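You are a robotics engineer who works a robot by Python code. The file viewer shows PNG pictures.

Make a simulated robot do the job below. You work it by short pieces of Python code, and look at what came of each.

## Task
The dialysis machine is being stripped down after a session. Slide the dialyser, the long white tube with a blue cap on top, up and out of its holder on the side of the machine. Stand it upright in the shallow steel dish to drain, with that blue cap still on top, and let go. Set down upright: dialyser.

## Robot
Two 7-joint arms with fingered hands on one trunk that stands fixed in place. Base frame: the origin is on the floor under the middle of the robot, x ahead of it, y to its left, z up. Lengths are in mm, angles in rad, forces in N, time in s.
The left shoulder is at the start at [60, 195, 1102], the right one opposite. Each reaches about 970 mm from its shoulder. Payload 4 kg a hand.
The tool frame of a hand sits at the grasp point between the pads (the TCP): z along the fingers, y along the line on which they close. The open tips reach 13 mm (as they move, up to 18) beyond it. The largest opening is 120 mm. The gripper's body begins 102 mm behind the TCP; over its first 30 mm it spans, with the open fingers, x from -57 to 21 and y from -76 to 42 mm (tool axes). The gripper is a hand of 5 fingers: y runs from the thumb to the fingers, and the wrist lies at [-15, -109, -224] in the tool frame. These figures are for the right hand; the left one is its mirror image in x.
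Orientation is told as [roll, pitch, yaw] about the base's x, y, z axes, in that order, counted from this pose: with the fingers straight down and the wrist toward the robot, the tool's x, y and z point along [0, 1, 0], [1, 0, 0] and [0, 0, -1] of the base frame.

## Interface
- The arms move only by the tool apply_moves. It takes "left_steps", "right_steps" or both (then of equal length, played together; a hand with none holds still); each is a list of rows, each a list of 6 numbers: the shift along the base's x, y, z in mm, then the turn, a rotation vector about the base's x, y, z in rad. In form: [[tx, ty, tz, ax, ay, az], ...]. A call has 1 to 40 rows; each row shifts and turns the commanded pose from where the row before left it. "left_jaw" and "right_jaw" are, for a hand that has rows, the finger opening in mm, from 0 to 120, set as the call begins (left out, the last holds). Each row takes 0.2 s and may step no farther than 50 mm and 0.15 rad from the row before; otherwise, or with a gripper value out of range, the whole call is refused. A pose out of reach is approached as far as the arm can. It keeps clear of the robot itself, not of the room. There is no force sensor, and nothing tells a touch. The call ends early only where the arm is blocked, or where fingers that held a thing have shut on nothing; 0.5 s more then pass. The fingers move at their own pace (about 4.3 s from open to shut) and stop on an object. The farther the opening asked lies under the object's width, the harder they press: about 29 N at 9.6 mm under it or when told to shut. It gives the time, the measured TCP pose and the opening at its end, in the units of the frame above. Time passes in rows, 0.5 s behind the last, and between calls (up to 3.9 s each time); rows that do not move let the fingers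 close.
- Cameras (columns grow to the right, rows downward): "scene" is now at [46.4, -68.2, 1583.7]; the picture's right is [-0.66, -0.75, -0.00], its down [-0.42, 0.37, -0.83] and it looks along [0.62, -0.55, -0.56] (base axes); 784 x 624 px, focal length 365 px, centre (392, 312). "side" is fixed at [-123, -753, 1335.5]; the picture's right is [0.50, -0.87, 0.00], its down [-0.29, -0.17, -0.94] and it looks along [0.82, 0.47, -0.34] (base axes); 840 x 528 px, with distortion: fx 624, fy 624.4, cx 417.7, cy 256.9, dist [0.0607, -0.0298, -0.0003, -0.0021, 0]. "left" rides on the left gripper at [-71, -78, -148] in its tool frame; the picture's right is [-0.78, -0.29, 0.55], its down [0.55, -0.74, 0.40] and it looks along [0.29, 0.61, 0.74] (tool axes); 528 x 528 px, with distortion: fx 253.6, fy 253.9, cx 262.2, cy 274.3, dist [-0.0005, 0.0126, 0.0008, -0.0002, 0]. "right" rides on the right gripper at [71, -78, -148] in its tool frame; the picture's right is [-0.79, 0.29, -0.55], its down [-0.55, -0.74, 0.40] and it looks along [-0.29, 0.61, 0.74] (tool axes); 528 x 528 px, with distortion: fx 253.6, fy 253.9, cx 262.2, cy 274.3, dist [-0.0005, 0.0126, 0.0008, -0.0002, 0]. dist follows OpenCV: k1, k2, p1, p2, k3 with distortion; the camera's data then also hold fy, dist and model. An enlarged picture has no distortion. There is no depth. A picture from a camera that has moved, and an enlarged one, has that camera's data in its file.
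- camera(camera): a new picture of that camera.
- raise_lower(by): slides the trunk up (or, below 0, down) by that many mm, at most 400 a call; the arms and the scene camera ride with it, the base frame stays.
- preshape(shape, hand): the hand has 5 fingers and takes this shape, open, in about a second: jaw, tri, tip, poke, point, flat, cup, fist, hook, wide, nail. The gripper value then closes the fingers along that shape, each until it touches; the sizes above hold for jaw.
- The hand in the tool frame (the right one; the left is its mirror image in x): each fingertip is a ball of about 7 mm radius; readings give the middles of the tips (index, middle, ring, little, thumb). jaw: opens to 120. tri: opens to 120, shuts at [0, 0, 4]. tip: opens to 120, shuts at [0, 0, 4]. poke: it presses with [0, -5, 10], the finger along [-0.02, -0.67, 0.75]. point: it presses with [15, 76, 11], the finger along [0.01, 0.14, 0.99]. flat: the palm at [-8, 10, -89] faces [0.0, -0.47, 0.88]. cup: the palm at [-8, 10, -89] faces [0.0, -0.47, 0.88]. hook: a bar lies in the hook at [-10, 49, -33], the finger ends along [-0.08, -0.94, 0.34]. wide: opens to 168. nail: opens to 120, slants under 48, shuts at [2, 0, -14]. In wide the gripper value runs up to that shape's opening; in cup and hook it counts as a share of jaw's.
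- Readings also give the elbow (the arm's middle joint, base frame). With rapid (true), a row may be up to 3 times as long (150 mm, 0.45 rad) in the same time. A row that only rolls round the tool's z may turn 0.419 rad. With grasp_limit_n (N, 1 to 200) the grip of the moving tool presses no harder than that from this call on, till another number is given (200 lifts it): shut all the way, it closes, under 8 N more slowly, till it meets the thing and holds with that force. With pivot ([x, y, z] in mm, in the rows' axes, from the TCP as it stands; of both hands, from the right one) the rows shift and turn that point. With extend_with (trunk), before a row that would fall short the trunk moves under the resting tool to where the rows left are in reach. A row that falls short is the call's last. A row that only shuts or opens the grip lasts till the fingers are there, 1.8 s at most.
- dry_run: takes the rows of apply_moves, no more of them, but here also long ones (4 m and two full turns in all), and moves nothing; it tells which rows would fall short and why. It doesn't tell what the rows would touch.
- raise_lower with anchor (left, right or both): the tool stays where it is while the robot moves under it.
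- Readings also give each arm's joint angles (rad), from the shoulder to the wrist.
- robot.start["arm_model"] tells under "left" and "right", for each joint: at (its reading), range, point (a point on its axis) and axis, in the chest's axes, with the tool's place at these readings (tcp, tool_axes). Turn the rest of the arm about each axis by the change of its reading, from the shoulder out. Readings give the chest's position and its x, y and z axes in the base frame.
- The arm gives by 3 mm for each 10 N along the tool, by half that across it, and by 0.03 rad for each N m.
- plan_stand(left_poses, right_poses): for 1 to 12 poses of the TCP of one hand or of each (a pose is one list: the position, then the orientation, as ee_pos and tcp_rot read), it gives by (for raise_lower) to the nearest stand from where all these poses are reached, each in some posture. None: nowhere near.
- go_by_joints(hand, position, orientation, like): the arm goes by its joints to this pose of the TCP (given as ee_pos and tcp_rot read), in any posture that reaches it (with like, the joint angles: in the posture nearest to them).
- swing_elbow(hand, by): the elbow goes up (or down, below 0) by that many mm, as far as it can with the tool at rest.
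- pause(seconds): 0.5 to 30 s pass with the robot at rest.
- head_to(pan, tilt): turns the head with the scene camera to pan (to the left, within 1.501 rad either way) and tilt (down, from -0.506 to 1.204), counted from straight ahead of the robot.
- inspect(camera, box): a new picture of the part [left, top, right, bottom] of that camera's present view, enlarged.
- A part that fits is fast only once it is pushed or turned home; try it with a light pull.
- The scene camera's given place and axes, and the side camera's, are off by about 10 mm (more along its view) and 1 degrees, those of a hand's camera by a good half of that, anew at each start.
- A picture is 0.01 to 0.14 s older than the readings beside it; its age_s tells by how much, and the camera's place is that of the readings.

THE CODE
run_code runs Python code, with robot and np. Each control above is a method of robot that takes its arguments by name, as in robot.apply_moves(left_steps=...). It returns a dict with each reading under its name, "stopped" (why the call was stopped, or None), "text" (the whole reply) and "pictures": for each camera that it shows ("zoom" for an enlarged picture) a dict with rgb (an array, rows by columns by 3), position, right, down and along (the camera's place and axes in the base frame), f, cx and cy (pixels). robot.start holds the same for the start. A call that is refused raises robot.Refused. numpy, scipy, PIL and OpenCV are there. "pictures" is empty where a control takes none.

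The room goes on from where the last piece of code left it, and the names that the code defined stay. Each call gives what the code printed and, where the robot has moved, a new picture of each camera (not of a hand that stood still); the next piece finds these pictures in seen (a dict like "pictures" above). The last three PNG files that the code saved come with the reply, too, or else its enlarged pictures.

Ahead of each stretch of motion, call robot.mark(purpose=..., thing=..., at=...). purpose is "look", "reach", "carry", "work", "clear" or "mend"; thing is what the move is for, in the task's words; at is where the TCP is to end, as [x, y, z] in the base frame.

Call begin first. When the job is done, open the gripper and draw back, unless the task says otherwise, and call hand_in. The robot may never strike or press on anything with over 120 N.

Request:
begin()

```text
The code runs in /workdir/runs/start0.
time_s: 0.0
left_ee_pos: [488.9, -7.0, 1272.1]
left_tcp_rot: [0.0, 0.0, 0.0]
left_opening: 119.8
left_shape: jaw
left_fingertips: [[-6.3, 67.3, 4.6], [10.3, 66.5, 4.9], [27.3, 68.0, 0.0], [42.9, 69.0, -17.7], [-0.7, -67.2, 1.8]]
left_joint angles: [-0.588, 0.126, 0.309, 1.792, -0.817, 1.164, 1.087]
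left_elbow: [120.9, 259.8, 1444.6]
right_ee_pos: [355.8, -399.1, 1276.9]
right_tcp_rot: [0.0, 0.001, 0.001]
right_opening: 119.8
right_shape: jaw
right_fingertips: [[6.6, 66.6, 5.5], [-10.9, 66.8, 5.3], [-28.2, 69.0, 1.0], [-43.3, 69.6, -17.4], [-0.2, -67.8, 1.8]]
right_joint angles: [0.124, -0.524, 0.045, 1.885, -0.232, 1.101, -0.164]
right_elbow: [-80.9, -285.0, 1414.5]
trunk travel left (down, up): [-524.0, 66.0]
chest position: [1.7, -0.8, 1101.2]
chest axes: [[1.0, 0.0, -0.0006], [0.0, 1.0, 0.0007], [0.0006, -0.0007, 1.0]]
head pan, tilt: [-0.728, 0.597]
at 0 s; pictures: scene, right, left, side
```

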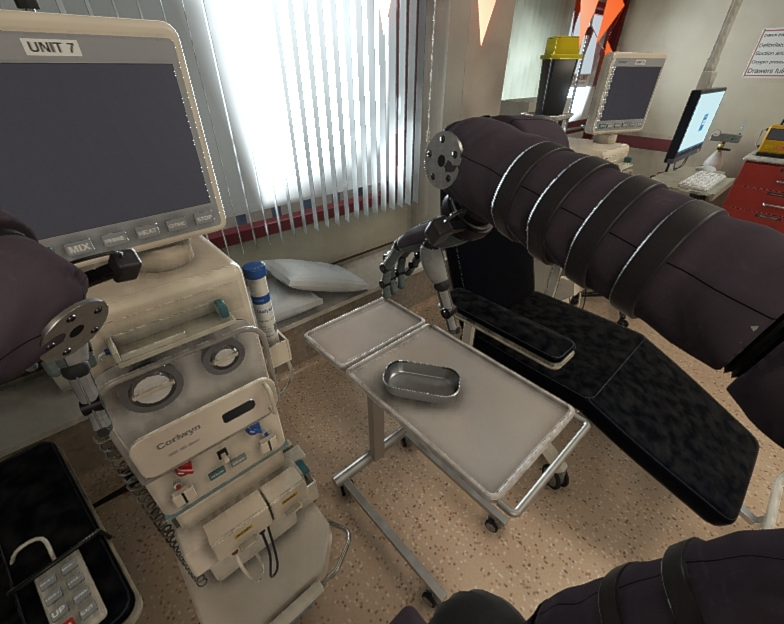

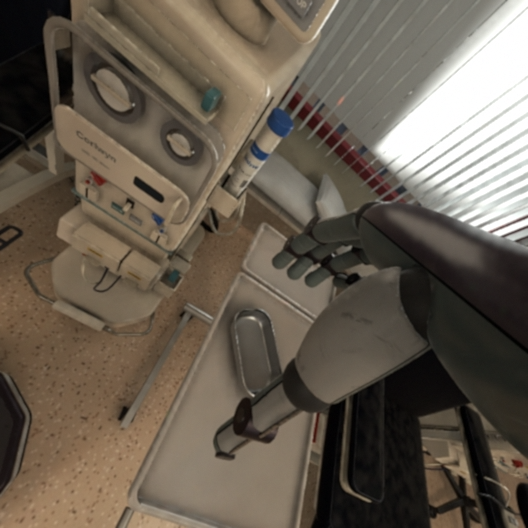

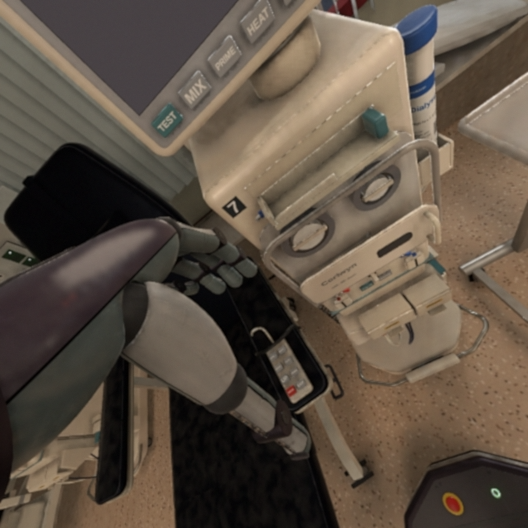

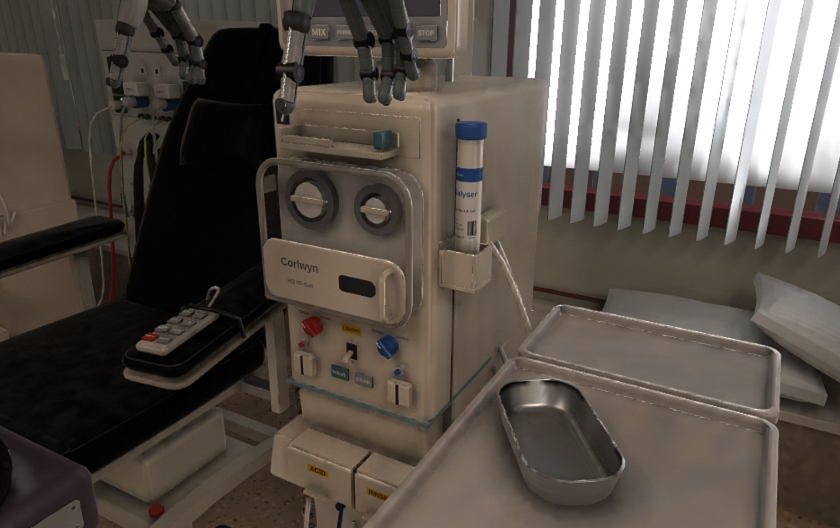

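```python
from PIL import Image
import pprint
S=robot.start
print(S.keys())
for k,v in S['pictures'].items():
    print(k,{a:b for a,b in v.items() if a!='rgb'})
pprint.pprint(S['arm_model'])
z1=robot.inspect(camera='scene',box=[210,240,330,380])
z2=robot.inspect(camera='side',box=[400,100,560,310])
z3=robot.inspect(camera='right',box=[190,90,320,240])
for z in (z1,z2,z3):
    print({a:b for a,b in z['pictures']['zoom'].items() if a!='rgb'}, z['pictures']['zoom']['rgb'].shape)
```

```text
dict_keys(['stopped', 'text', 'time_s', 'left_ee_pos', 'left_tcp_rot', 'left_opening', 'left_shape', 'left_fingertips', 'left_joint angles', 'left_elbow', 'right_ee_pos', 'right_tcp_rot', 'right_opening', 'right_shape', 'right_fingertips', 'right_joint angles', 'right_elbow', 'trunk travel left (down, up)', 'chest position', 'chest axes', 'head pan, tilt', 'pictures', 'arm_model'])
scene {'position': array([  46.4,  -68.2, 1583.7]), 'right': array([-6.648e-01, -7.470e-01, -1.000e-04]), 'down': array([-0.4204,  0.3743, -0.8265]), 'along': array([ 0.6175, -0.5494, -0.5629]), 'f': 364.9, 'cx': 392.0, 'cy': 312.0, 'age_s': 0.025}
right {'position': array([ 277.6, -329.8, 1425.9]), 'right': array([ 0.2904, -0.7856,  0.5464]), 'down': array([-0.736 , -0.5483, -0.3972]), 'along': array([ 0.6116, -0.2868, -0.7374]), 'f': 253.6, 'cx': 262.2, 'cy': 274.3, 'fy': 253.9, 'dist': array([-0.0005,  0.0126,  0.0008, -0.0002,  0.    ]), 'model': 'radial', 'age_s': 0.031}
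left {'position': array([ 411.1,  -77.7, 1418.1]), 'right': array([-0.2905, -0.785 , -0.5472]), 'down': array([-0.7346,  0.5494, -0.3981]), 'along': array([ 0.6131,  0.2864, -0.7363]), 'f': 253.6, 'cx': 262.2, 'cy': 274.3, 'fy': 253.9, 'dist': array([-0.0005,  0.0126,  0.0008, -0.0002,  0.    ]), 'model': 'radial', 'age_s': 0.026}
side {'position': array([-123. , -753. , 1335.5]), 'right': array([ 0.4955, -0.8686,  0.    ]), 'down': array([-0.295 , -0.1683, -0.9406]), 'along': array([ 0.817 ,  0.4661, -0.3396]), 'f': 624.0, 'cx': 417.7, 'cy': 256.9, 'fy': 624.4, 'dist': array([ 0.0607, -0.0298, -0.0003, -0.0021,  0.    ]), 'model': 'radial', 'age_s': 0.044}
{'left': {'at': [-0.5887, 0.12566, 0.3091, 1.79176, -0.81612, 1.16413, 1.08682],
          'axis': [[-0.0005, 0.3436, 0.9391],
                   [0.5554, 0.7811, -0.2854],
                   [-0.1036, -0.2755, -0.9557],
                   [0.7801, 0.5736, -0.25],
                   [-0.5793, 0.8131, 0.0578],
                   [0.7066, 0.4656, 0.5328],
                   [-0.6023, 0.0006, 0.7983]],
          'point': [[59.5, 138.3, -155.9],
                    [59.4, 195.4, 0.2],
                    [70.3, 224.5, 101.2],
                    [119.1, 263.4, 342.7],
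                    [193.6, 175.1, 372.6],
                    [378.8, 9.8, 393.3],
                    [421.0, 9.7, 337.4]],
          'range': [[-2.25147, 2.25147],
                    [-1.46608, 2.05949],
                    [-2.56563, 2.56563],
                    [0.03491, 2.56563],
                    [-2.86234, 2.86234],
                    [-2.00713, 2.00713],
                    [-3.00197, 3.00197]],
          'slides': [False, False, False, False, False, False, False],
          'tcp': [487.6, -5.4, 169.7],
          'tool_axes': [[0.0, 1.0, -0.0007],
                        [1.0, 0.0, 0.0006],
                        [0.0006, -0.0007, -1.0]]},
 'right': {'at': [0.12462,
                  -0.5243,
                  0.04555,
                  1.88513,
                  -0.23126,
                  1.10165,
                  -0.16336],
           'axis': [[0.0005, 0.3422, -0.9396],
                    [0.1241, 0.9323, 0.3397],
                    [-0.4973, -0.2378, 0.8344],
                    [0.0849, 0.9438, 0.3195],
                    [0.9749, -0.1449, 0.1692],
                    [0.1298, 0.9868, 0.0973],
                    [0.6023, -0.0005, -0.7983]],
           'point': [[59.5, -137.0, -155.7],
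                     [59.4, -193.9, 0.5],
                     [6.8, -219.0, 88.6],
                     [-83.3, -286.3, 311.3],
                     [19.3, -313.9, 365.6],
                     [245.4, -412.8, 400.0],
                     [287.5, -412.8, 344.1]],
           'range': [[-2.25147, 2.25147],
                     [-1.46608, 2.05949],
                     [-2.56563, 2.56563],
                     [0.03491, 2.56563],
                     [-2.86234, 2.86234],
                     [-2.00713, 2.00713],
                     [-3.00197, 3.00197]],
           'slides': [False, False, False, False, False, False, False],
           'tcp': [354.1, -397.9, 176.3],
           'tool_axes': [[-0.0001, 1.0, -0.0007],
                         [1.0, 0.0001, 0.0006],
                         [0.0006, -0.0007, -1.0]]}}
{'position': array([  46.4,  -68.2, 1583.7]), 'right': array([-6.648e-01, -7.470e-01, -1.000e-04]), 'down': array([-0.4204,  0.3743, -0.8265]), 'along': array([ 0.6175, -0.5494, -0.5629]), 'f': 1626.4, 'cx': 935.8, 'cy': 320.9, 'age_s': 0.025} (624, 784, 3)
{'position': array([-123. , -753. , 1335.5]), 'right': array([ 0.4955, -0.8686,  0.    ]), 'down': array([-0.295 , -0.1683, -0.9406]), 'along': array([ 0.817 ,  0.4661, -0.3396]), 'f': 1568.6, 'cx': 263.7, 'cy': 392.4, 'age_s': 0.044} (526, 840, 3)
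{'position': array([ 277.6, -329.8, 1425.9]), 'right': array([ 0.2904, -0.7856,  0.5464]), 'down': array([-0.736 , -0.5483, -0.3972]), 'along': array([ 0.6116, -0.2868, -0.7374]), 'f': 895.7, 'cx': 289.3, 'cy': 649.0, 'age_s': 0.031} (528, 528, 3)
at 0 s; pictures: 002_zoom.png, 003_zoom.png, 004_zoom.png
```

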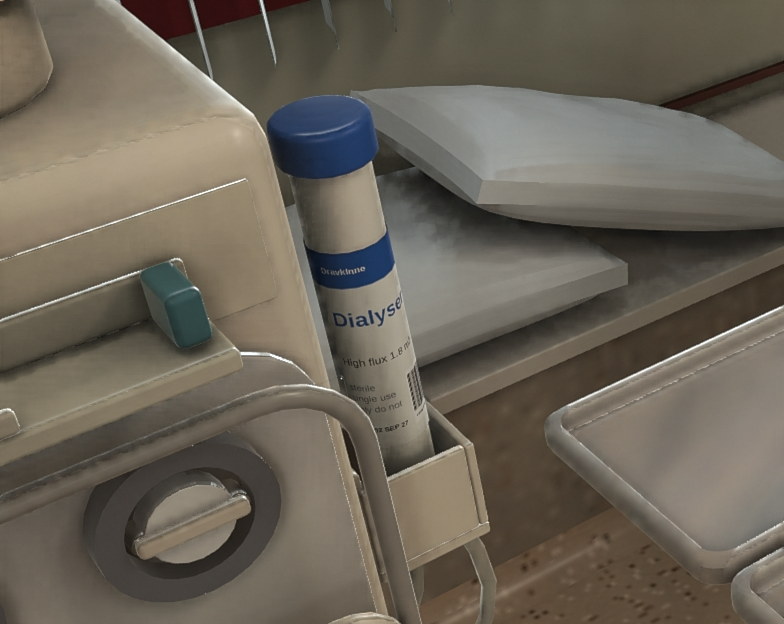

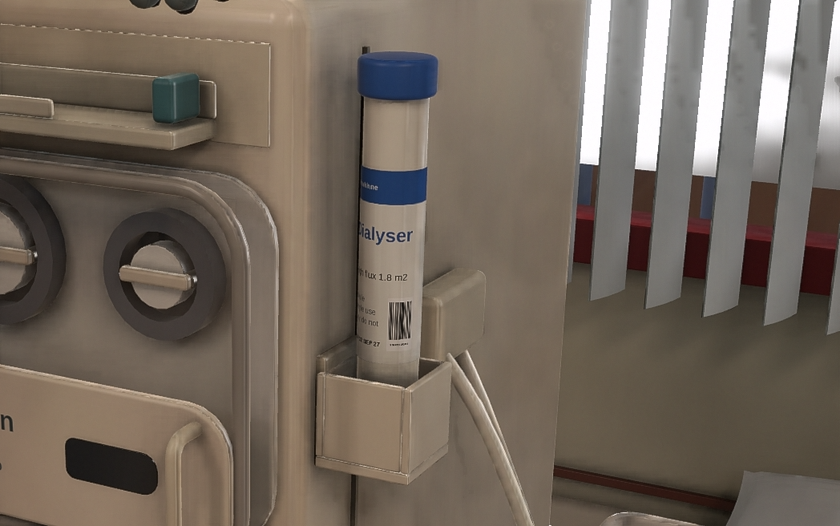

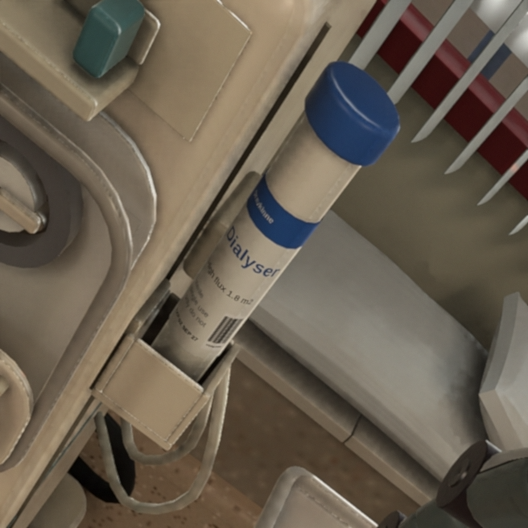

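```python
z4=robot.inspect(camera='left',box=[360,0,500,190])
z5=robot.inspect(camera='scene',box=[360,330,490,430])
z6=robot.inspect(camera='side',box=[460,360,660,520])
for z in (z4,z5,z6):
    print({a:b for a,b in z['pictures']['zoom'].items() if a!='rgb'}, z['pictures']['zoom']['rgb'].shape)
```

```text
{'position': array([ 411.1,  -77.7, 1418.1]), 'right': array([-0.2905, -0.785 , -0.5472]), 'down': array([-0.7346,  0.5494, -0.3981]), 'along': array([ 0.6131,  0.2864, -0.7363]), 'f': 720.4, 'cx': -206.9, 'cy': 765.0, 'age_s': 0.026} (528, 528, 3)
{'position': array([  46.4,  -68.2, 1583.7]), 'right': array([-6.648e-01, -7.470e-01, -1.000e-04]), 'down': array([-0.4204,  0.3743, -0.8265]), 'along': array([ 0.6175, -0.5494, -0.5629]), 'f': 2200.6, 'cx': 193.0, 'cy': -98.1, 'age_s': 0.025} (624, 784, 3)
{'position': array([-123. , -753. , 1335.5]), 'right': array([ 0.4955, -0.8686,  0.    ]), 'down': array([-0.295 , -0.1683, -0.9406]), 'along': array([ 0.817 ,  0.4661, -0.3396]), 'f': 2072.6, 'cx': -49.7, 'cy': -339.6, 'age_s': 0.044} (526, 840, 3)
at 0 s; pictures: 005_zoom.png, 006_zoom.png, 007_zoom.png
```

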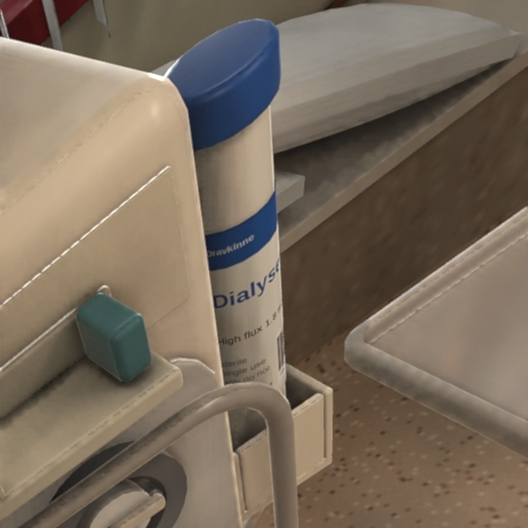

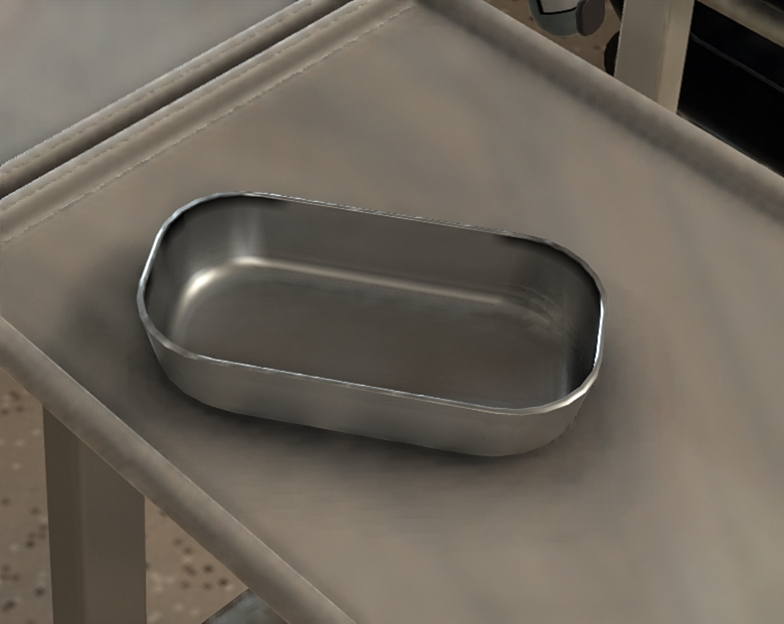

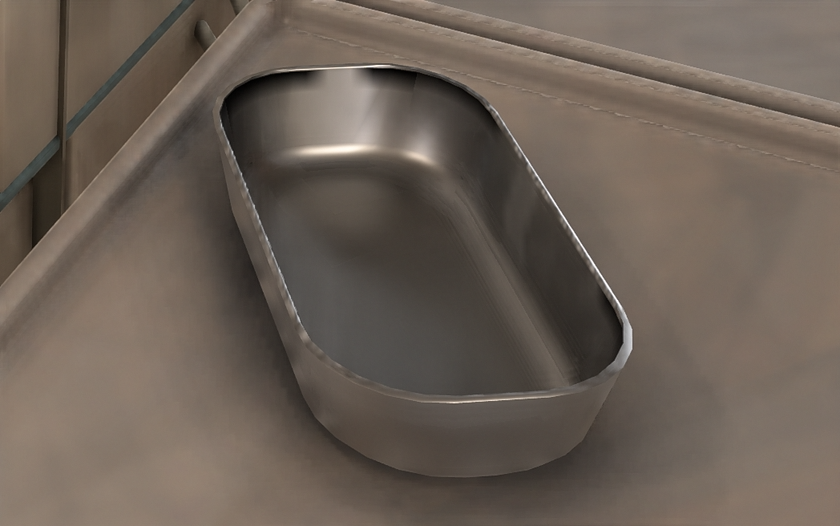

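```python
import cv2
def cam(z): return z['pictures']['zoom']
def ray(c,u,v):
    fy=c.get('fy',c['f'])
    if 'dist' in c and c['dist'] is not None:
        K=np.array([[c['f'],0,c['cx']],[0,fy,c['cy']],[0,0,1]])
        x,y=cv2.undistortPoints(np.array([[[u,v]]],float),K,np.array(c['dist']))[0,0]
    else:
        x=(u-c['cx'])/c['f'];y=(v-c['cy'])/fy
    d=np.array(c['right'])*x+np.array(c['down'])*y+np.array(c['along'])
    return np.array(c['position'],float),d/np.linalg.norm(d)
def proj(c,P):
    P=np.atleast_2d(np.array(P,float))-c['position']
    X=np.stack([P@c['right'],P@c['down'],P@c['along']],1)
    fy=c.get('fy',c['f'])
    K=np.array([[c['f'],0,c['cx']],[0,fy,c['cy']],[0,0,1]])
    d=np.array(c['dist']) if 'dist' in c else np.zeros(5)
    return cv2.projectPoints(X,np.zeros(3),np.zeros(3),K,d)[0][:,0]
def tri(*obs):
    A=np.zeros((3,3));b=np.zeros(3);R=[]
    for c,u,v in obs:
        o,d=ray(c,u,v);M=np.eye(3)-np.outer(d,d);A+=M;b+=M@o;R.append((o,M))
    P=np.linalg.solve(A,b)
    return P.round(1),[round(float(np.linalg.norm(M@(P-o))),1) for o,M in R]
def onz(c,u,v,z):
    o,d=ray(c,u,v);return (o+d*(z-o[2])/d[2]).round(1)
c1,c2,c3,c4,c5,c6=map(cam,(z1,z2,z3,z4,z5,z6))
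print('cap top',tri((c1,319,117),(c2,398,58),(c3,364,98),(c4,222,58)))
print('holder front outer top corner',tri((c1,470,443),(c2,408,388),(c3,204,390),(c4,330,390)))
print('holder front outer bottom corner',tri((c1,489,532),(c2,407,484),(c3,167,450),(c4,331,462)))
print('holder front inner top',tri((c2,318,373),(c3,129,332)))
print('holder back outer top',tri((c2,451,363),(c3,236,345)))
z7=robot.inspect(camera='right',box=[200,295,310,405]);c7=cam(z7)
z8=robot.inspect(camera='right',box=[200,200,320,320]);c8=cam(z8)
z9=robot.inspect(camera='scene',box=[290,280,450,400]);c9=cam(z9)
```

```text
cap top (array([ 808.7, -327.5, 1198.6]), [5.0, 6.7, 12.7, 10.4])
holder front outer top corner (array([ 777.9, -355.8,  989.5]), [5.1, 7.2, 12.6, 10.5])
holder front outer bottom corner (array([ 779.1, -358.4,  919.9]), [4.1, 8.0, 14.4, 10.0])
holder front inner top (array([ 773.9, -293.8,  993.6]), [11.3, 11.3])
holder back outer top (array([ 840.9, -360.7,  991.9]), [9.8, 9.8])
at 0 s; pictures: 008_zoom.png, 009_zoom.png, 010_zoom.png
```

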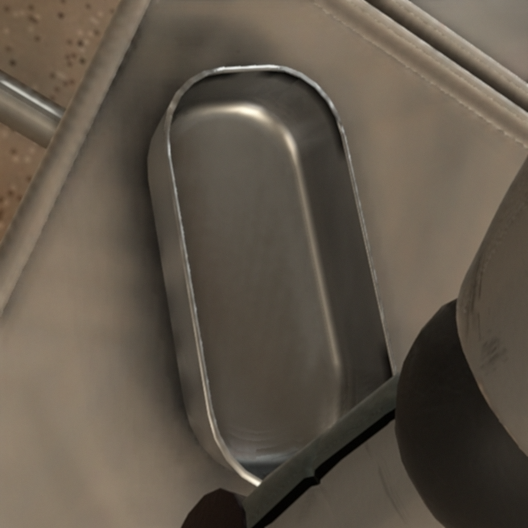

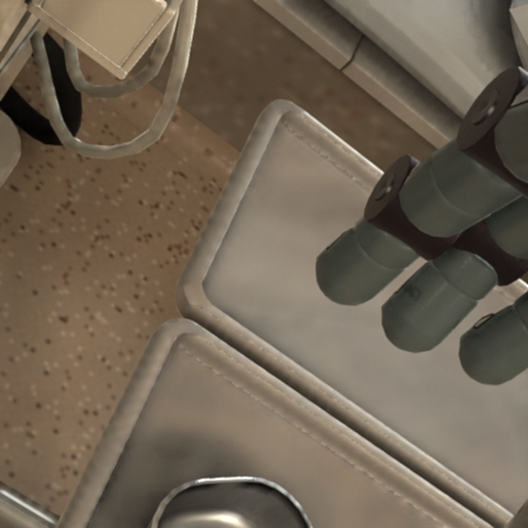

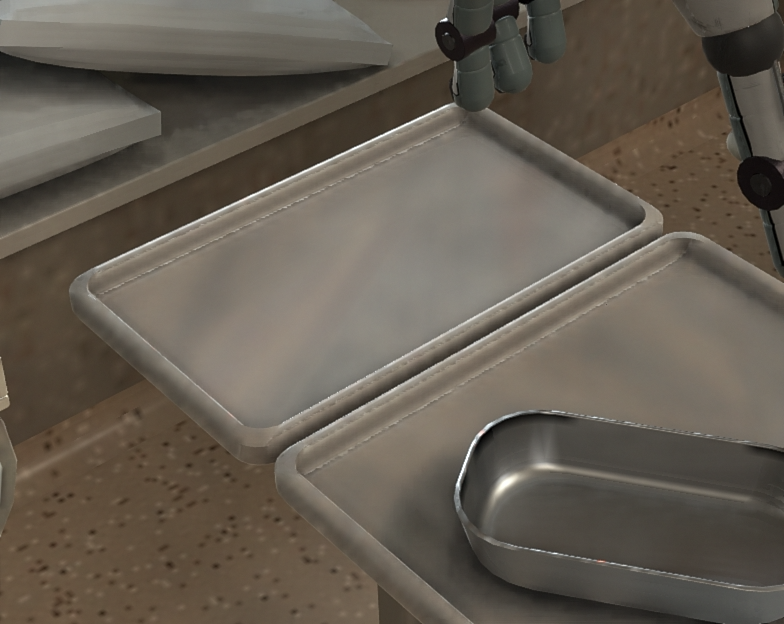

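```python
c10=cam(robot.inspect(camera='side',box=[260,10,440,130]))
c11=cam(robot.inspect(camera='scene',box=[360,240,490,345]))
c12=cam(robot.inspect(camera='side',box=[80,10,240,110]))
```

```text
at 0 s; pictures: 011_zoom.png, 012_zoom.png, 013_zoom.png
```

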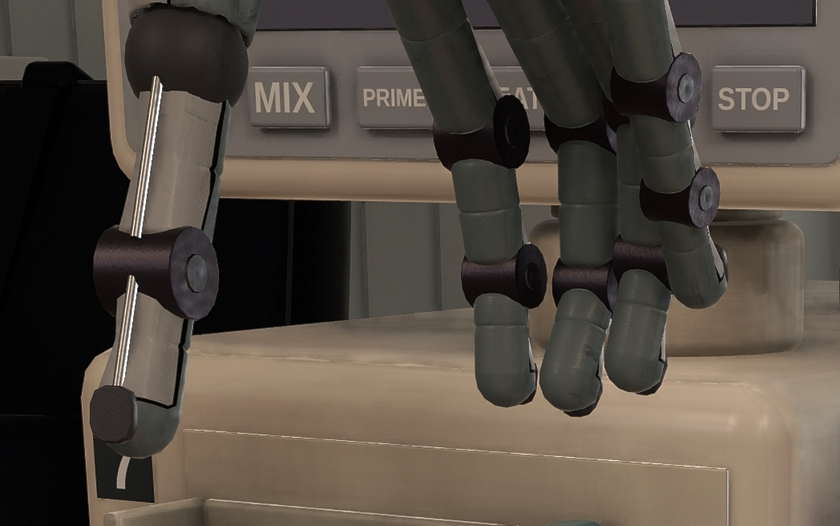

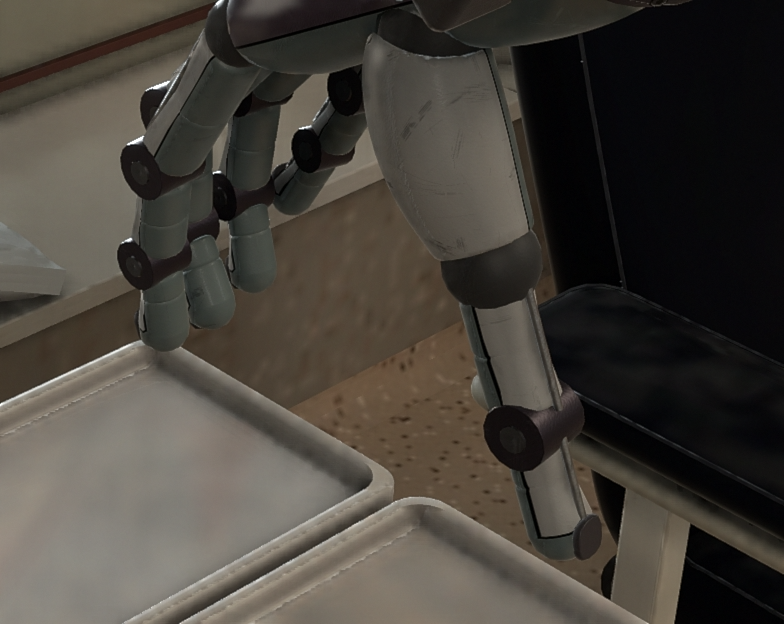

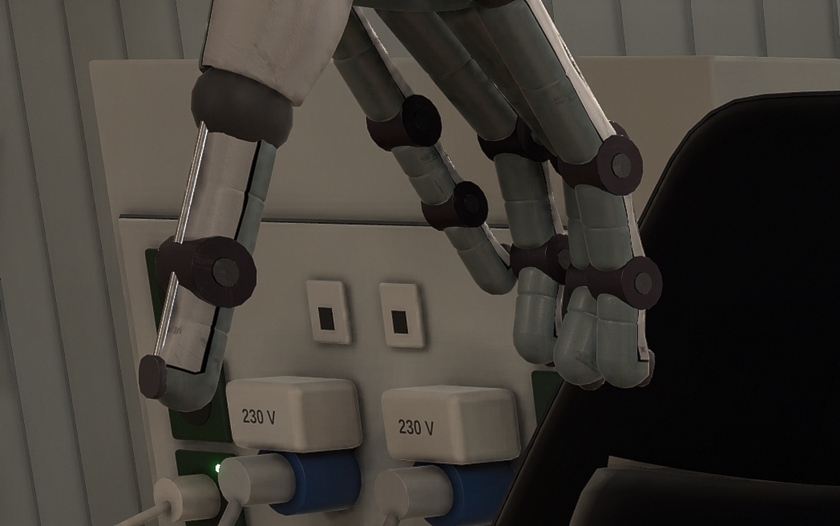

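```python
c13=cam(robot.inspect(camera='side',box=[240,230,480,420]))
c14=cam(robot.inspect(camera='scene',box=[110,370,310,530]))
c15=cam(robot.inspect(camera='right',box=[50,100,210,260]))
```

```text
at 0 s; pictures: 014_zoom.png, 015_zoom.png, 016_zoom.png
```

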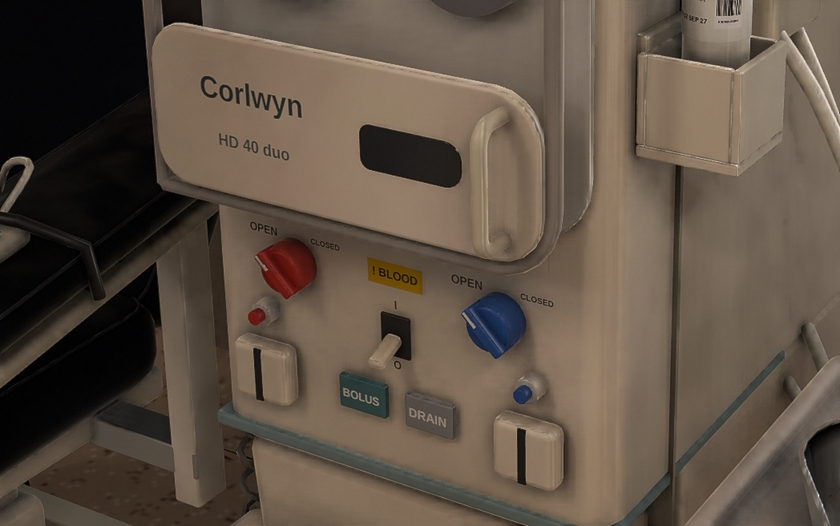

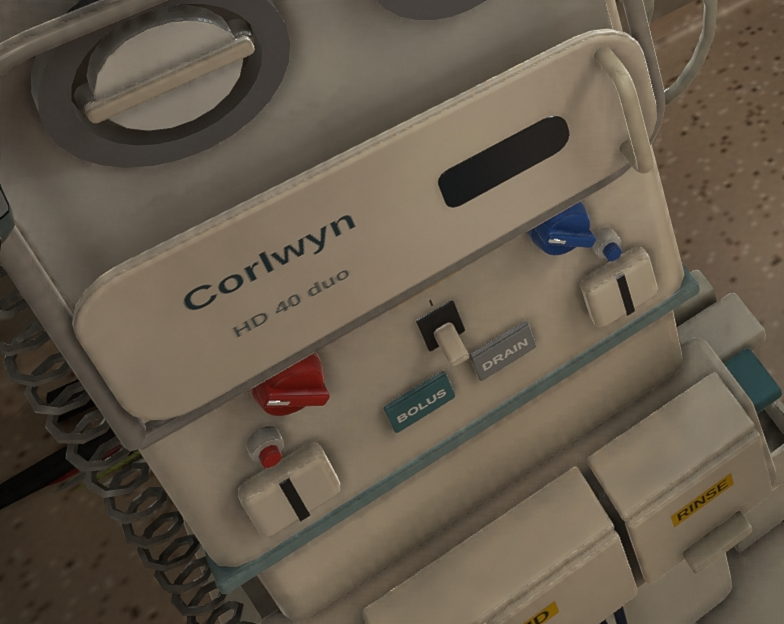

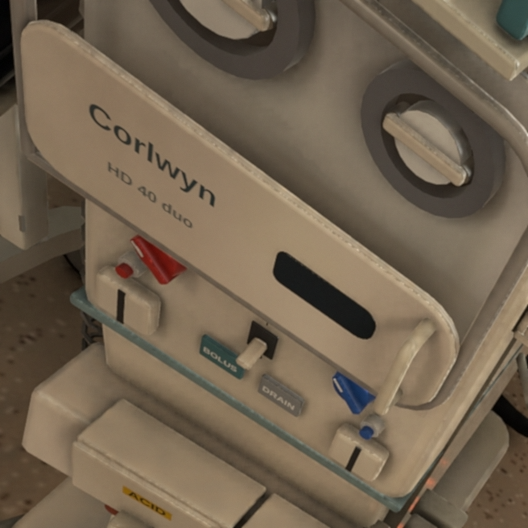

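```python
c16=cam(robot.inspect(camera='left',box=[290,180,460,350]))
c17=cam(robot.inspect(camera='side',box=[490,280,800,470]))
c18=cam(robot.inspect(camera='right',box=[100,380,260,528]))
```

```text
at 0 s; pictures: 017_zoom.png, 018_zoom.png, 019_zoom.png
```

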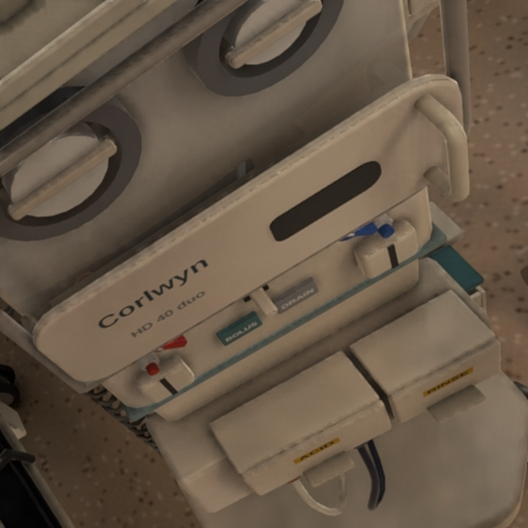

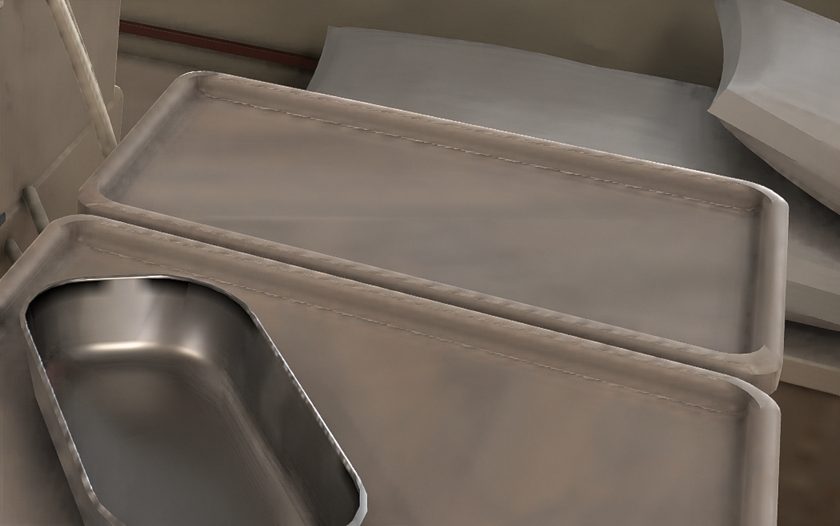

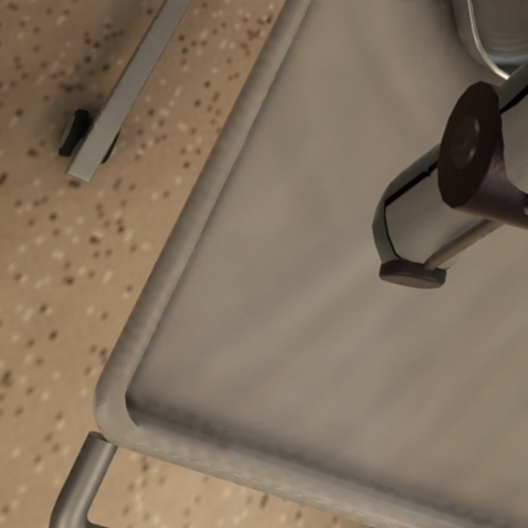

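```python
from scipy.spatial.transform import Rotation as Rot
from scipy.optimize import least_squares
R0=np.array([[0,1,0],[1,0,0],[0,0,-1.]]).T
def toolR(rpy): return Rot.from_euler('xyz',rpy).as_matrix()@R0
def tips(r,h): return np.array(r[h+'_ee_pos'])+np.array(r[h+'_fingertips'])@toolR(r[h+'_tcp_rot']).T
tr=tips(S,'right');tl=tips(S,'left')
print(proj(c10,tr).round(),proj(c11,tr).round(),proj(c12,tl).round(),proj(c8,tr).round(),proj(c18,tr).round())
names={}
for n,cs in dict(scene=[c1,c5,c9,c11,c14],side=[c2,c6,c10,c12,c13,c17],right=[c3,c7,c8,c15,c18],left=[c4,c16]).items():
    for c in cs: c['name']=n
feat={
'cap':[(c1,319,117),(c2,398,58),(c3,364,98),(c4,222,58)],
'h_fot':[(c1,470,443),(c2,408,388),(c3,204,390),(c4,330,390)],
'h_fob':[(c1,489,532),(c2,407,484),(c3,167,450),(c4,331,462)],
'h_fit':[(c2,318,373),(c3,129,332)],
'h_bot':[(c2,451,363),(c3,236,345)],
'red':[(c13,256,317),(c14,270,458),(c15,123,271),(c16,153,370)],
'blue':[(c13,521,396),(c14,613,253),(c15,366,433),(c16,387,232)],
'bolus':[(c13,361,397),(c14,422,406),(c15,219,357),(c16,240,331)],
'drain':[(c13,427,417),(c14,505,355),(c15,279,398),(c16,298,298)],
'win':[(c13,410,156),(c14,504,162),(c15,324,295),(c16,326,200)],
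'o':[(c13,229,96),(c14,232,283),(c15,121,133),(c16,132,310)],
't1':[(c9,102,293),(c17,203,97),(c8,284,126)],
't2':[(c9,303,474),(c17,88,247),(c8,183,347)],
't3':[(c9,466,123),(c17,756,210)],
't4':[(c9,688,255),(c17,742,417)],
}
known=[(c10,506,378,tr[0]),(c10,570,383,tr[1]),(c10,634,365,tr[2]),(c10,697,281,tr[3]),(c10,140,420,tr[4]),
(c11,165,327,tr[0]),(c11,211,305,tr[1]),(c11,254,270,tr[2]),(c11,293,196,tr[3]),(c11,560,533,tr[4]),
(c12,622,362,tl[0]),(c12,577,360,tl[1]),(c12,537,341,tl[2]),(c12,495,273,tl[3]),(c12,187,383,tl[4]),
(c8,348,273,tr[0]),(c8,415,320,tr[1]),(c8,492,353,tr[2])]
order=['scene','side','right','left']
def adj(c,p):
    R=Rot.from_rotvec(p[3:]).as_matrix();d=dict(c)
    d['position']=c['position']+p[:3]
    for k in('right','down','along'): d[k]=R@c[k]
    return d
fk=list(feat)
def res(x):
    cp={n:x[6*i:6*i+6] for i,n in enumerate(order)};r=[]
    for j,k in enumerate(fk):
        P=x[24+3*j:27+3*j]
        for c,u,v in feat[k]:
            r+=list((proj(adj(c,cp[c['name']]),P)[0]-[u,v])/c['f']/0.0012)
    for c,u,v,P in known:
        dist=np.linalg.norm(P-c['position'])
        r+=list((proj(adj(c,cp[c['name']]),P)[0]-[u,v])/c['f']*dist/1.5)
    for n in order:
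        s=1 if n in('scene','side') else .6
        r+=list(cp[n][:3]/(8*s))+list(cp[n][3:]/(0.012*s))
    return np.array(r)
x0=np.r_[np.zeros(24),np.concatenate([tri(*feat[k])[0] for k in fk])]
sol=least_squares(res,x0,x_scale=np.r_[np.tile([1,1,1,.001,.001,.001],4),np.ones(3*len(fk))],loss='soft_l1')
CP={n:sol.x[6*i:6*i+6] for i,n in enumerate(order)}
np.set_printoptions(suppress=True,precision=4,linewidth=150)
print(CP); print(sol.fun.round(1))
cov=np.linalg.inv(sol.jac.T@sol.jac);sd=np.sqrt(np.diag(cov))
for j,k in enumerate(fk): print(k,sol.x[24+3*j:27+3*j].round(1),sd[24+3*j:27+3*j].round(1))
```

```text
[[530. 382.]
 [595. 385.]
 [666. 368.]
 [726. 285.]
 [168. 426.]] [[167. 349.]
 [215. 326.]
 [256. 288.]
 [295. 211.]
 [569. 555.]] [[664. 354.]
 [620. 353.]
 [579. 333.]
 [536. 266.]
 [228. 376.]] [[ 308.  272.]
 [ 376.  320.]
 [ 456.  350.]
 [ 575.  353.]
 [  73. 1060.]] [[ 561. -366.]
 [ 612. -330.]
 [ 672. -307.]
 [ 762. -305.]
 [ 384.  228.]]
{'scene': array([-3.0239,  3.0433, -2.5226,  0.0014,  0.0003, -0.0025]), 'side': array([-0.0507,  1.452 , -4.3142,  0.0044, -0.0038, -0.0118]), 'right': array([ 0.0802,  3.692 , -3.227 ,  0.006 ,  0.0105,  0.0055]), 'left': array([ 0.7669,  1.1962,  9.3032, -0.0063, -0.0004, -0.0013])}
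[ 0.2  0.2 -0.   0.5  0.5 -0.7  0.2  0.3 -1.5  0.9 -1.6 -0.3  0.9  2.7 -0.2 -0.4 -0.1 -0.1  0.2  0.9 -0.7 -0.6  0.3 -0.3  0.4 -0.3 -0.3  0.1 -1.2
  0.9  0.8 -0.2  0.1  0.5  0.1  0.  -0.1 -0.5  0.2 -0.1  0.7 -0.2  0.   0.3 -0.7 -0.1  0.1 -0.4  0.1 -0.5 -1.  -0.2  0.4  0.7  0.1  0.4  0.8  0.2
  0.6 -0.4 -0.5 -0.4 -0.1  0.3 -0.3  0.1 -0.4 -0.9 -0.   0.4 -0.   0.1 -1.8 -2.   0.1  0.   0.4  1.1 -0.7  0.   0.1  1.2  0.7 -1.  -0.2 -0.   1.7
 -0.1  0.6 -0.2 -1.1 -0.6  0.  -0.9 -0.3  0.5  0.   0.   0.  -0.  -0.6  0.3 -0.4 -0.1  0.6  0.   0.1  0.  -0.1  0.  -0.1  0.6  0.2  0.4 -0.3 -0.1
 -0.3 -0.5  0.8 -0.2  0.3 -0.2  0.4  0.1  0.3 -0.2 -0.1  0.1 -0.5 -0.1 -0.3 -0.1 -0.2  0.   0.2 -0.3 -0.4  0.4 -0.3  0.1  0.  -0.2 -0.   0.2 -0.5
  0.4 -0.3 -1.   0.   0.8 -0.7  0.8  1.5  0.8  0.2  0.2  1.9 -0.9 -0.1 -0.2]
cap [ 816.  -329.3 1195.2] [4.4 1.4 2.1]
h_fot [ 780.7 -356.5  986. ] [4.7 1.9 3.5]
h_fob [ 782.7 -359.6  915.3] [4.9 1.9 4. ]
h_fit [ 783.5 -290.8  984.9] [5.1 2.  3.7]
h_bot [ 853.1 -357.8  980.8] [6.7 2.1 4.6]
red [738.   -7.8 751.1] [5.2 4.2 5.2]
blue [ 737.7 -230.3  750. ] [5.1 2.7 5.3]
bolus [748.9 -89.7 704.8] [5.4 3.8 5.7]
drain [ 748.1 -147.6  704.5] [5.4 3.4 5.7]
win [ 694.7 -177.1  925.1] [4.  2.4 3.5]
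o [691.6 -35.5 943.6] [4.1 3.4 3.5]
t1 [ 900.8 -483.5  859.3] [7.2 2.4 5.7]
t2 [ 680.9 -484.9  857. ] [4.5 2.  4.4]
t3 [ 907.9 -803.4  854.3] [8.9 4.3 6.5]
t4 [ 679.2 -803.4  855.9] [6.2 3.7 5.7]
at 0 s; pictures: none, as the robot has not moved
```

```python
def A(c,n=None): return adj(c,CP[n or c['name']])
rim={ 'c5':[(245,194),(200,200),(160,232),(141,295),(155,333),(195,356),(300,375),(400,392),(500,411),(550,408),(590,378),(603,315),(598,280),(560,247),(510,233),(400,216),(300,201)],
'c6':[(330,66),(270,71),(232,88),(217,112),(245,190),(280,280),(305,340),(360,382),(450,400),(540,395),(600,378),(628,340),(580,245),(530,168),(490,108),(440,76),(390,65)],
'c7':[(250,67),(205,74),(175,102),(167,140),(180,230),(197,330),(212,430),(235,467),(290,70),(325,97),(343,135),(365,240),(388,350)]}
def sdf(P,p):
    cx,cy,z,th,a,b,r=p
    d=P[:2]-[cx,cy];q=np.abs([d[0]*np.cos(th)+d[1]*np.sin(th),-d[0]*np.sin(th)+d[1]*np.cos(th)])-[a-r,b-r]
    return np.linalg.norm(np.maximum(q,0))+min(max(q),0)-r
def onz_(c,u,v,z):
    o,d=ray(c,u,v);return o+d*(z-o[2])/d[2]
def rr(p): return [sdf(onz_(A(globals()[k]),u,v,p[2]),p) for k in rim for u,v in rim[k]]
s=least_squares(rr,[540,-590,890,0.5,110,55,40]);dish=s.x;print(dish,np.round(s.fun,1))
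# widths
for c,pts in [(c2,[(358,78),(438,78),(364,110),(430,110),(361,190),(426,190),(358,340),(421,340)]),(c1,[(269,145),(376,130),(292,190),(376,175),(332,350),(410,335)])]:
    for u,v in pts:
        o,d=ray(A(c),u,v);n=np.array([-d[1],d[0]]);n/=np.linalg.norm(n)
        t=(np.array([816,-329])-o[:2])@d[:2]/(d[:2]@d[:2])
        print(u,v,round((o[:2]-[816,-329])@n,1),round(o[2]+t*d[2],1))
c19=cam(robot.inspect(camera='side',box=[380,0,580,125]));c19['name']='side'
c20=cam(robot.inspect(camera='right',box=[220,0,360,140]));c20['name']='right'
c21=cam(robot.inspect(camera='scene',box=[130,170,290,300]));c21['name']='scene'
```

```text
[ 509.1929 -586.4612  897.8792    0.6035   99.6157   53.611    39.3429] [-0.1  1.2  1.4  0.1 -0.  -1.1 -1.6 -2.  -1.3 -1.3 -2.  -1.5 -0.2  0.6  1.4  0.9  0.1 -0.1  0.2  0.4  1.1  1.2  1.6  1.9  1.5  0.9  1.3  0.1 -0.1
 -0.1 -0.4 -1.  -1.3 -0.7  0.3 -0.7 -0.7 -0.5  0.2 -0.1  1.2  0.5  0.  -0.4  0.1 -0.3 -0.7]
358 78 25.3 1182.9
438 78 -26.3 1183.4
364 110 21.0 1162.2
430 110 -21.9 1162.7
361 190 22.0 1109.2
426 190 -21.0 1109.9
358 340 22.1 1004.6
421 340 -21.0 1005.7
269 145 26.8 1185.3
376 130 -26.1 1183.0
292 190 21.4 1157.4
376 175 -21.2 1157.0
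332 350 22.0 1054.8
410 335 -20.4 1053.4
at 0 s; pictures: 020_zoom.png, 021_zoom.png, 022_zoom.png
```

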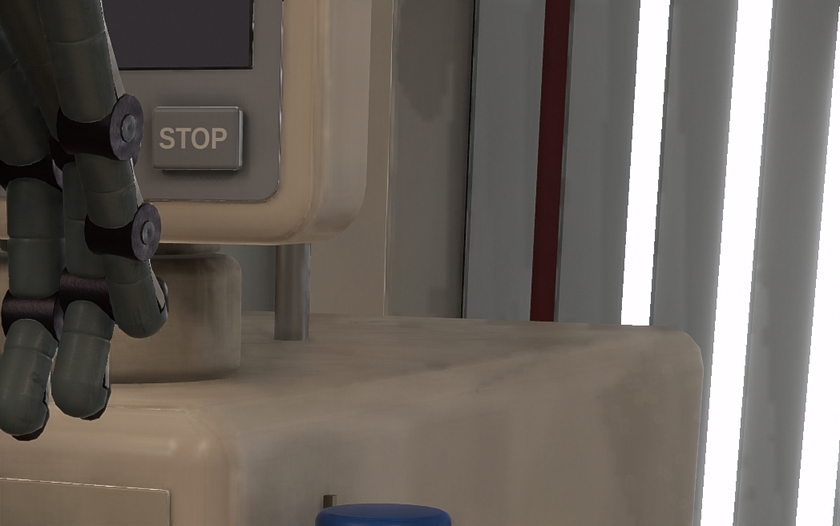

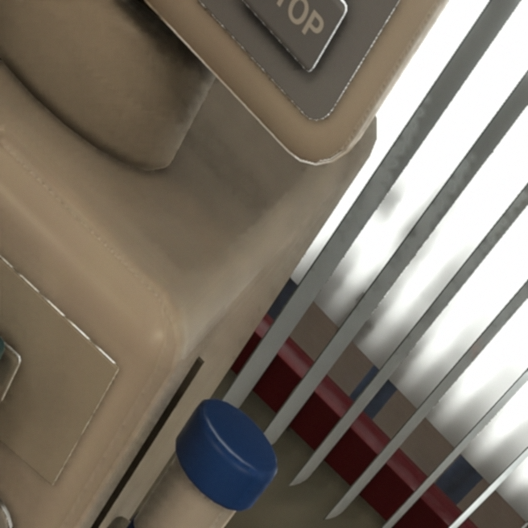

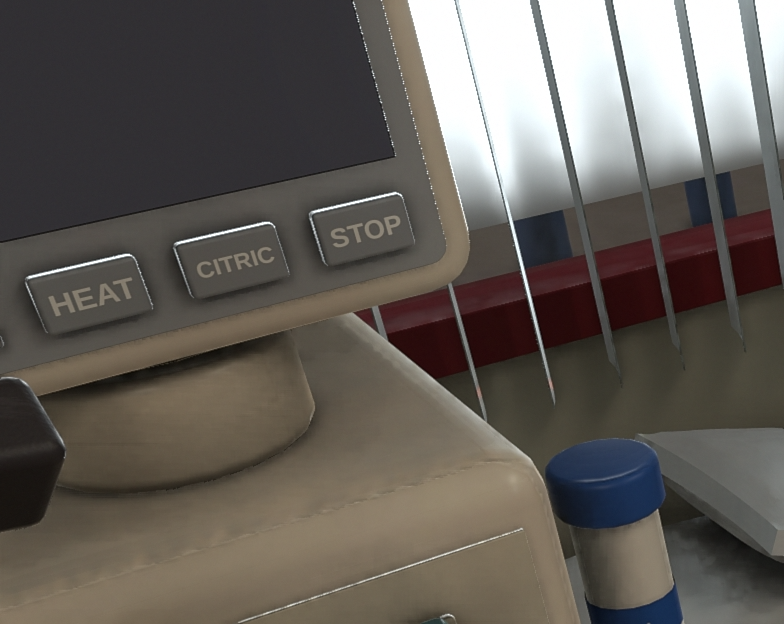

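```python
def T(*obs): return tri(*[(A(c),u,v) for c,u,v in obs])
print('monitor panel corner',T((c19,276,197),(c20,318,120),(c21,442,257)))
print('monitor outer corner',T((c19,308,232),(c20,320,160),(c21,462,272)))
print('slot top',T((c19,329,495),(c20,199,358)))
print('machine top corner',T((c19,205,425),(c20,168,335),(c21,518,475)))
print('panel corner',T((c19,169,490),(c20,118,371),(c21,523,529)))
print('teal',T((c2,176,98),(c1,176,305),(c3,108,35),(c4,113,338)))
print('door handle top',T((c13,497,116),(c14,606,57),(c15,425,328),(c16,424,101)))
print('door handle bot',T((c13,497,244),(c14,630,150),(c16,437,178)))
def ony(c,u,v,y):
    o,d=ray(A(c),u,v);return (o+d*(y-o[1])/d[1]).round(1)
for p in [(425,288),(445,300),(485,272),(484,335),(445,358)]: print(p,ony(c2,*p,-285),ony(c2,*p,-300))
print('rear edge',ony(c19,703,380,-283))
print('door edge', ony(c2,278,300,-270),ony(c2,240,300,-270))
```

```text
monitor panel corner (array([ 812.9, -282.3, 1310.7]), [0.8, 0.4, 0.5])
monitor outer corner (array([ 822.9, -291.1, 1298.8]), [0.5, 1.0, 0.7])
slot top (array([ 849.5, -289.7, 1196.8]), [0.5, 0.5])
machine top corner (array([ 765.8, -277.2, 1228.6]), [2.9, 1.7, 2.5])
panel corner (array([ 754.2, -268.7, 1207.3]), [1.0, 1.3, 0.6])
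teal (array([ 728.8, -214.7, 1172.3]), [1.4, 1.8, 1.4, 2.4])
door handle top (array([ 690.5, -245.8,  965.8]), [1.5, 1.7, 1.7, 2.8])
door handle bot (array([ 687.8, -245. ,  884.9]), [1.4, 1.9, 0.7])
(425, 288) [ 977.5 -285.   996.2] [ 942.1 -300.  1006.9]
(445, 300) [1019.7 -285.   975.6] [ 982.9 -300.   987. ]
(485, 272) [1107.4 -285.   978.3] [1067.8 -300.   989.6]
(484, 335) [1112.1 -285.   920.4] [1072.4 -300.   933.6]
(445, 358) [1024.5 -285.   924.6] [ 987.6 -300.   937.7]
rear edge [1346.6 -283.  1205.3]
door edge [ 763.2 -270.  1038.8] [ 712.4 -270.  1051.7]
at 0 s; pictures: none, as the robot has not moved
```

```python
def Rphi(deg): return toolR([np.pi/2,0,np.radians(deg-90)])
def rows_from(poses,p0,Rs):
    out=[];p=np.array(p0,float);R=Rs
    for q,Q in poses:
        out.append([float(a) for a in np.r_[np.array(q)-p,Rot.from_matrix(Q@R.T).as_rotvec()]]);p=np.array(q,float);R=Q
    return out
def slerp(Ra,Rb,s): return Rot.from_rotvec(s*Rot.from_matrix(Rb@Ra.T).as_rotvec()).as_matrix()@Ra
def ease(s): return s*s*(3-2*s)
def bez(P,s):
    P=[np.array(p,float) for p in P]
    while len(P)>1: P=[a*(1-s)+b*s for a,b in zip(P,P[1:])]
    return P[0]
p0=np.array(S['right_ee_pos']);Rs=toolR(S['right_tcp_rot'])
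for phi in (70,80):
    Rg=Rphi(phi);G=np.array([816,-329,1115.]);pre=G-80*Rg[:,2]
    n=16
    path=[(bez([p0,p0*.5+pre*.5+[40,-50,-20],pre],ease(i/n)),slerp(Rs,Rg,ease(i/n))) for i in range(1,n+1)]
    for extra in ([],[(G,Rg)],[(G,Rg),(G+[0,0,95],Rg)],[(G,Rg),(G+[0,0,95],Rg),([509,-586,1150],Rphi(25)),([509,-586,1050],Rphi(25))]):
        r=robot.dry_run(right_steps=rows_from(path+extra,p0,Rs));print(phi,r['text'])
print(r.keys())
```

```text
70 every row is in reach
right fingertips at the last pose, as now bent (base frame): [[852.0, -422.0, 1122.0], [852.0, -422.0, 1105.0], [851.0, -427.0, 1088.0], [846.0, -444.0, 1073.0], [725.0, -379.0, 1116.0]]
70 every row is in reach
right fingertips at the last pose, as now bent (base frame): [[880.0, -347.0, 1122.0], [880.0, -347.0, 1105.0], [879.0, -352.0, 1088.0], [874.0, -369.0, 1073.0], [753.0, -304.0, 1116.0]]
70 every row is in reach
right fingertips at the last pose, as now bent (base frame): [[880.0, -347.0, 1217.0], [880.0, -347.0, 1200.0], [879.0, -352.0, 1183.0], [874.0, -369.0, 1168.0], [753.0, -304.0, 1211.0]]
70 every row is in reach
right fingertips at the last pose, as now bent (base frame): [[541.0, -644.0, 1057.0], [541.0, -644.0, 1040.0], [537.0, -647.0, 1023.0], [521.0, -656.0, 1008.0], [482.0, -524.0, 1051.0]]
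80 every row is in reach
right fingertips at the last pose, as now bent (base frame): [[868.0, -414.0, 1122.0], [868.0, -414.0, 1105.0], [868.0, -419.0, 1088.0], [866.0, -437.0, 1073.0], [736.0, -394.0, 1116.0]]
80 every row is in reach
right fingertips at the last pose, as now bent (base frame): [[882.0, -335.0, 1122.0], [882.0, -335.0, 1105.0], [882.0, -341.0, 1088.0], [880.0, -358.0, 1073.0], [749.0, -315.0, 1116.0]]
80 every row is in reach
right fingertips at the last pose, as now bent (base frame): [[882.0, -335.0, 1217.0], [882.0, -335.0, 1200.0], [882.0, -341.0, 1183.0], [880.0, -358.0, 1168.0], [749.0, -315.0, 1211.0]]
80 every row is in reach
right fingertips at the last pose, as now bent (base frame): [[541.0, -644.0, 1057.0], [541.0, -644.0, 1040.0], [537.0, -647.0, 1023.0], [521.0, -656.0, 1008.0], [482.0, -524.0, 1051.0]]
dict_keys(['stopped', 'text', 'every row is in reach', 'right fingertips at the last pose, as now bent (base frame)', 'pictures'])
at 0 s; pictures: scene, side
```

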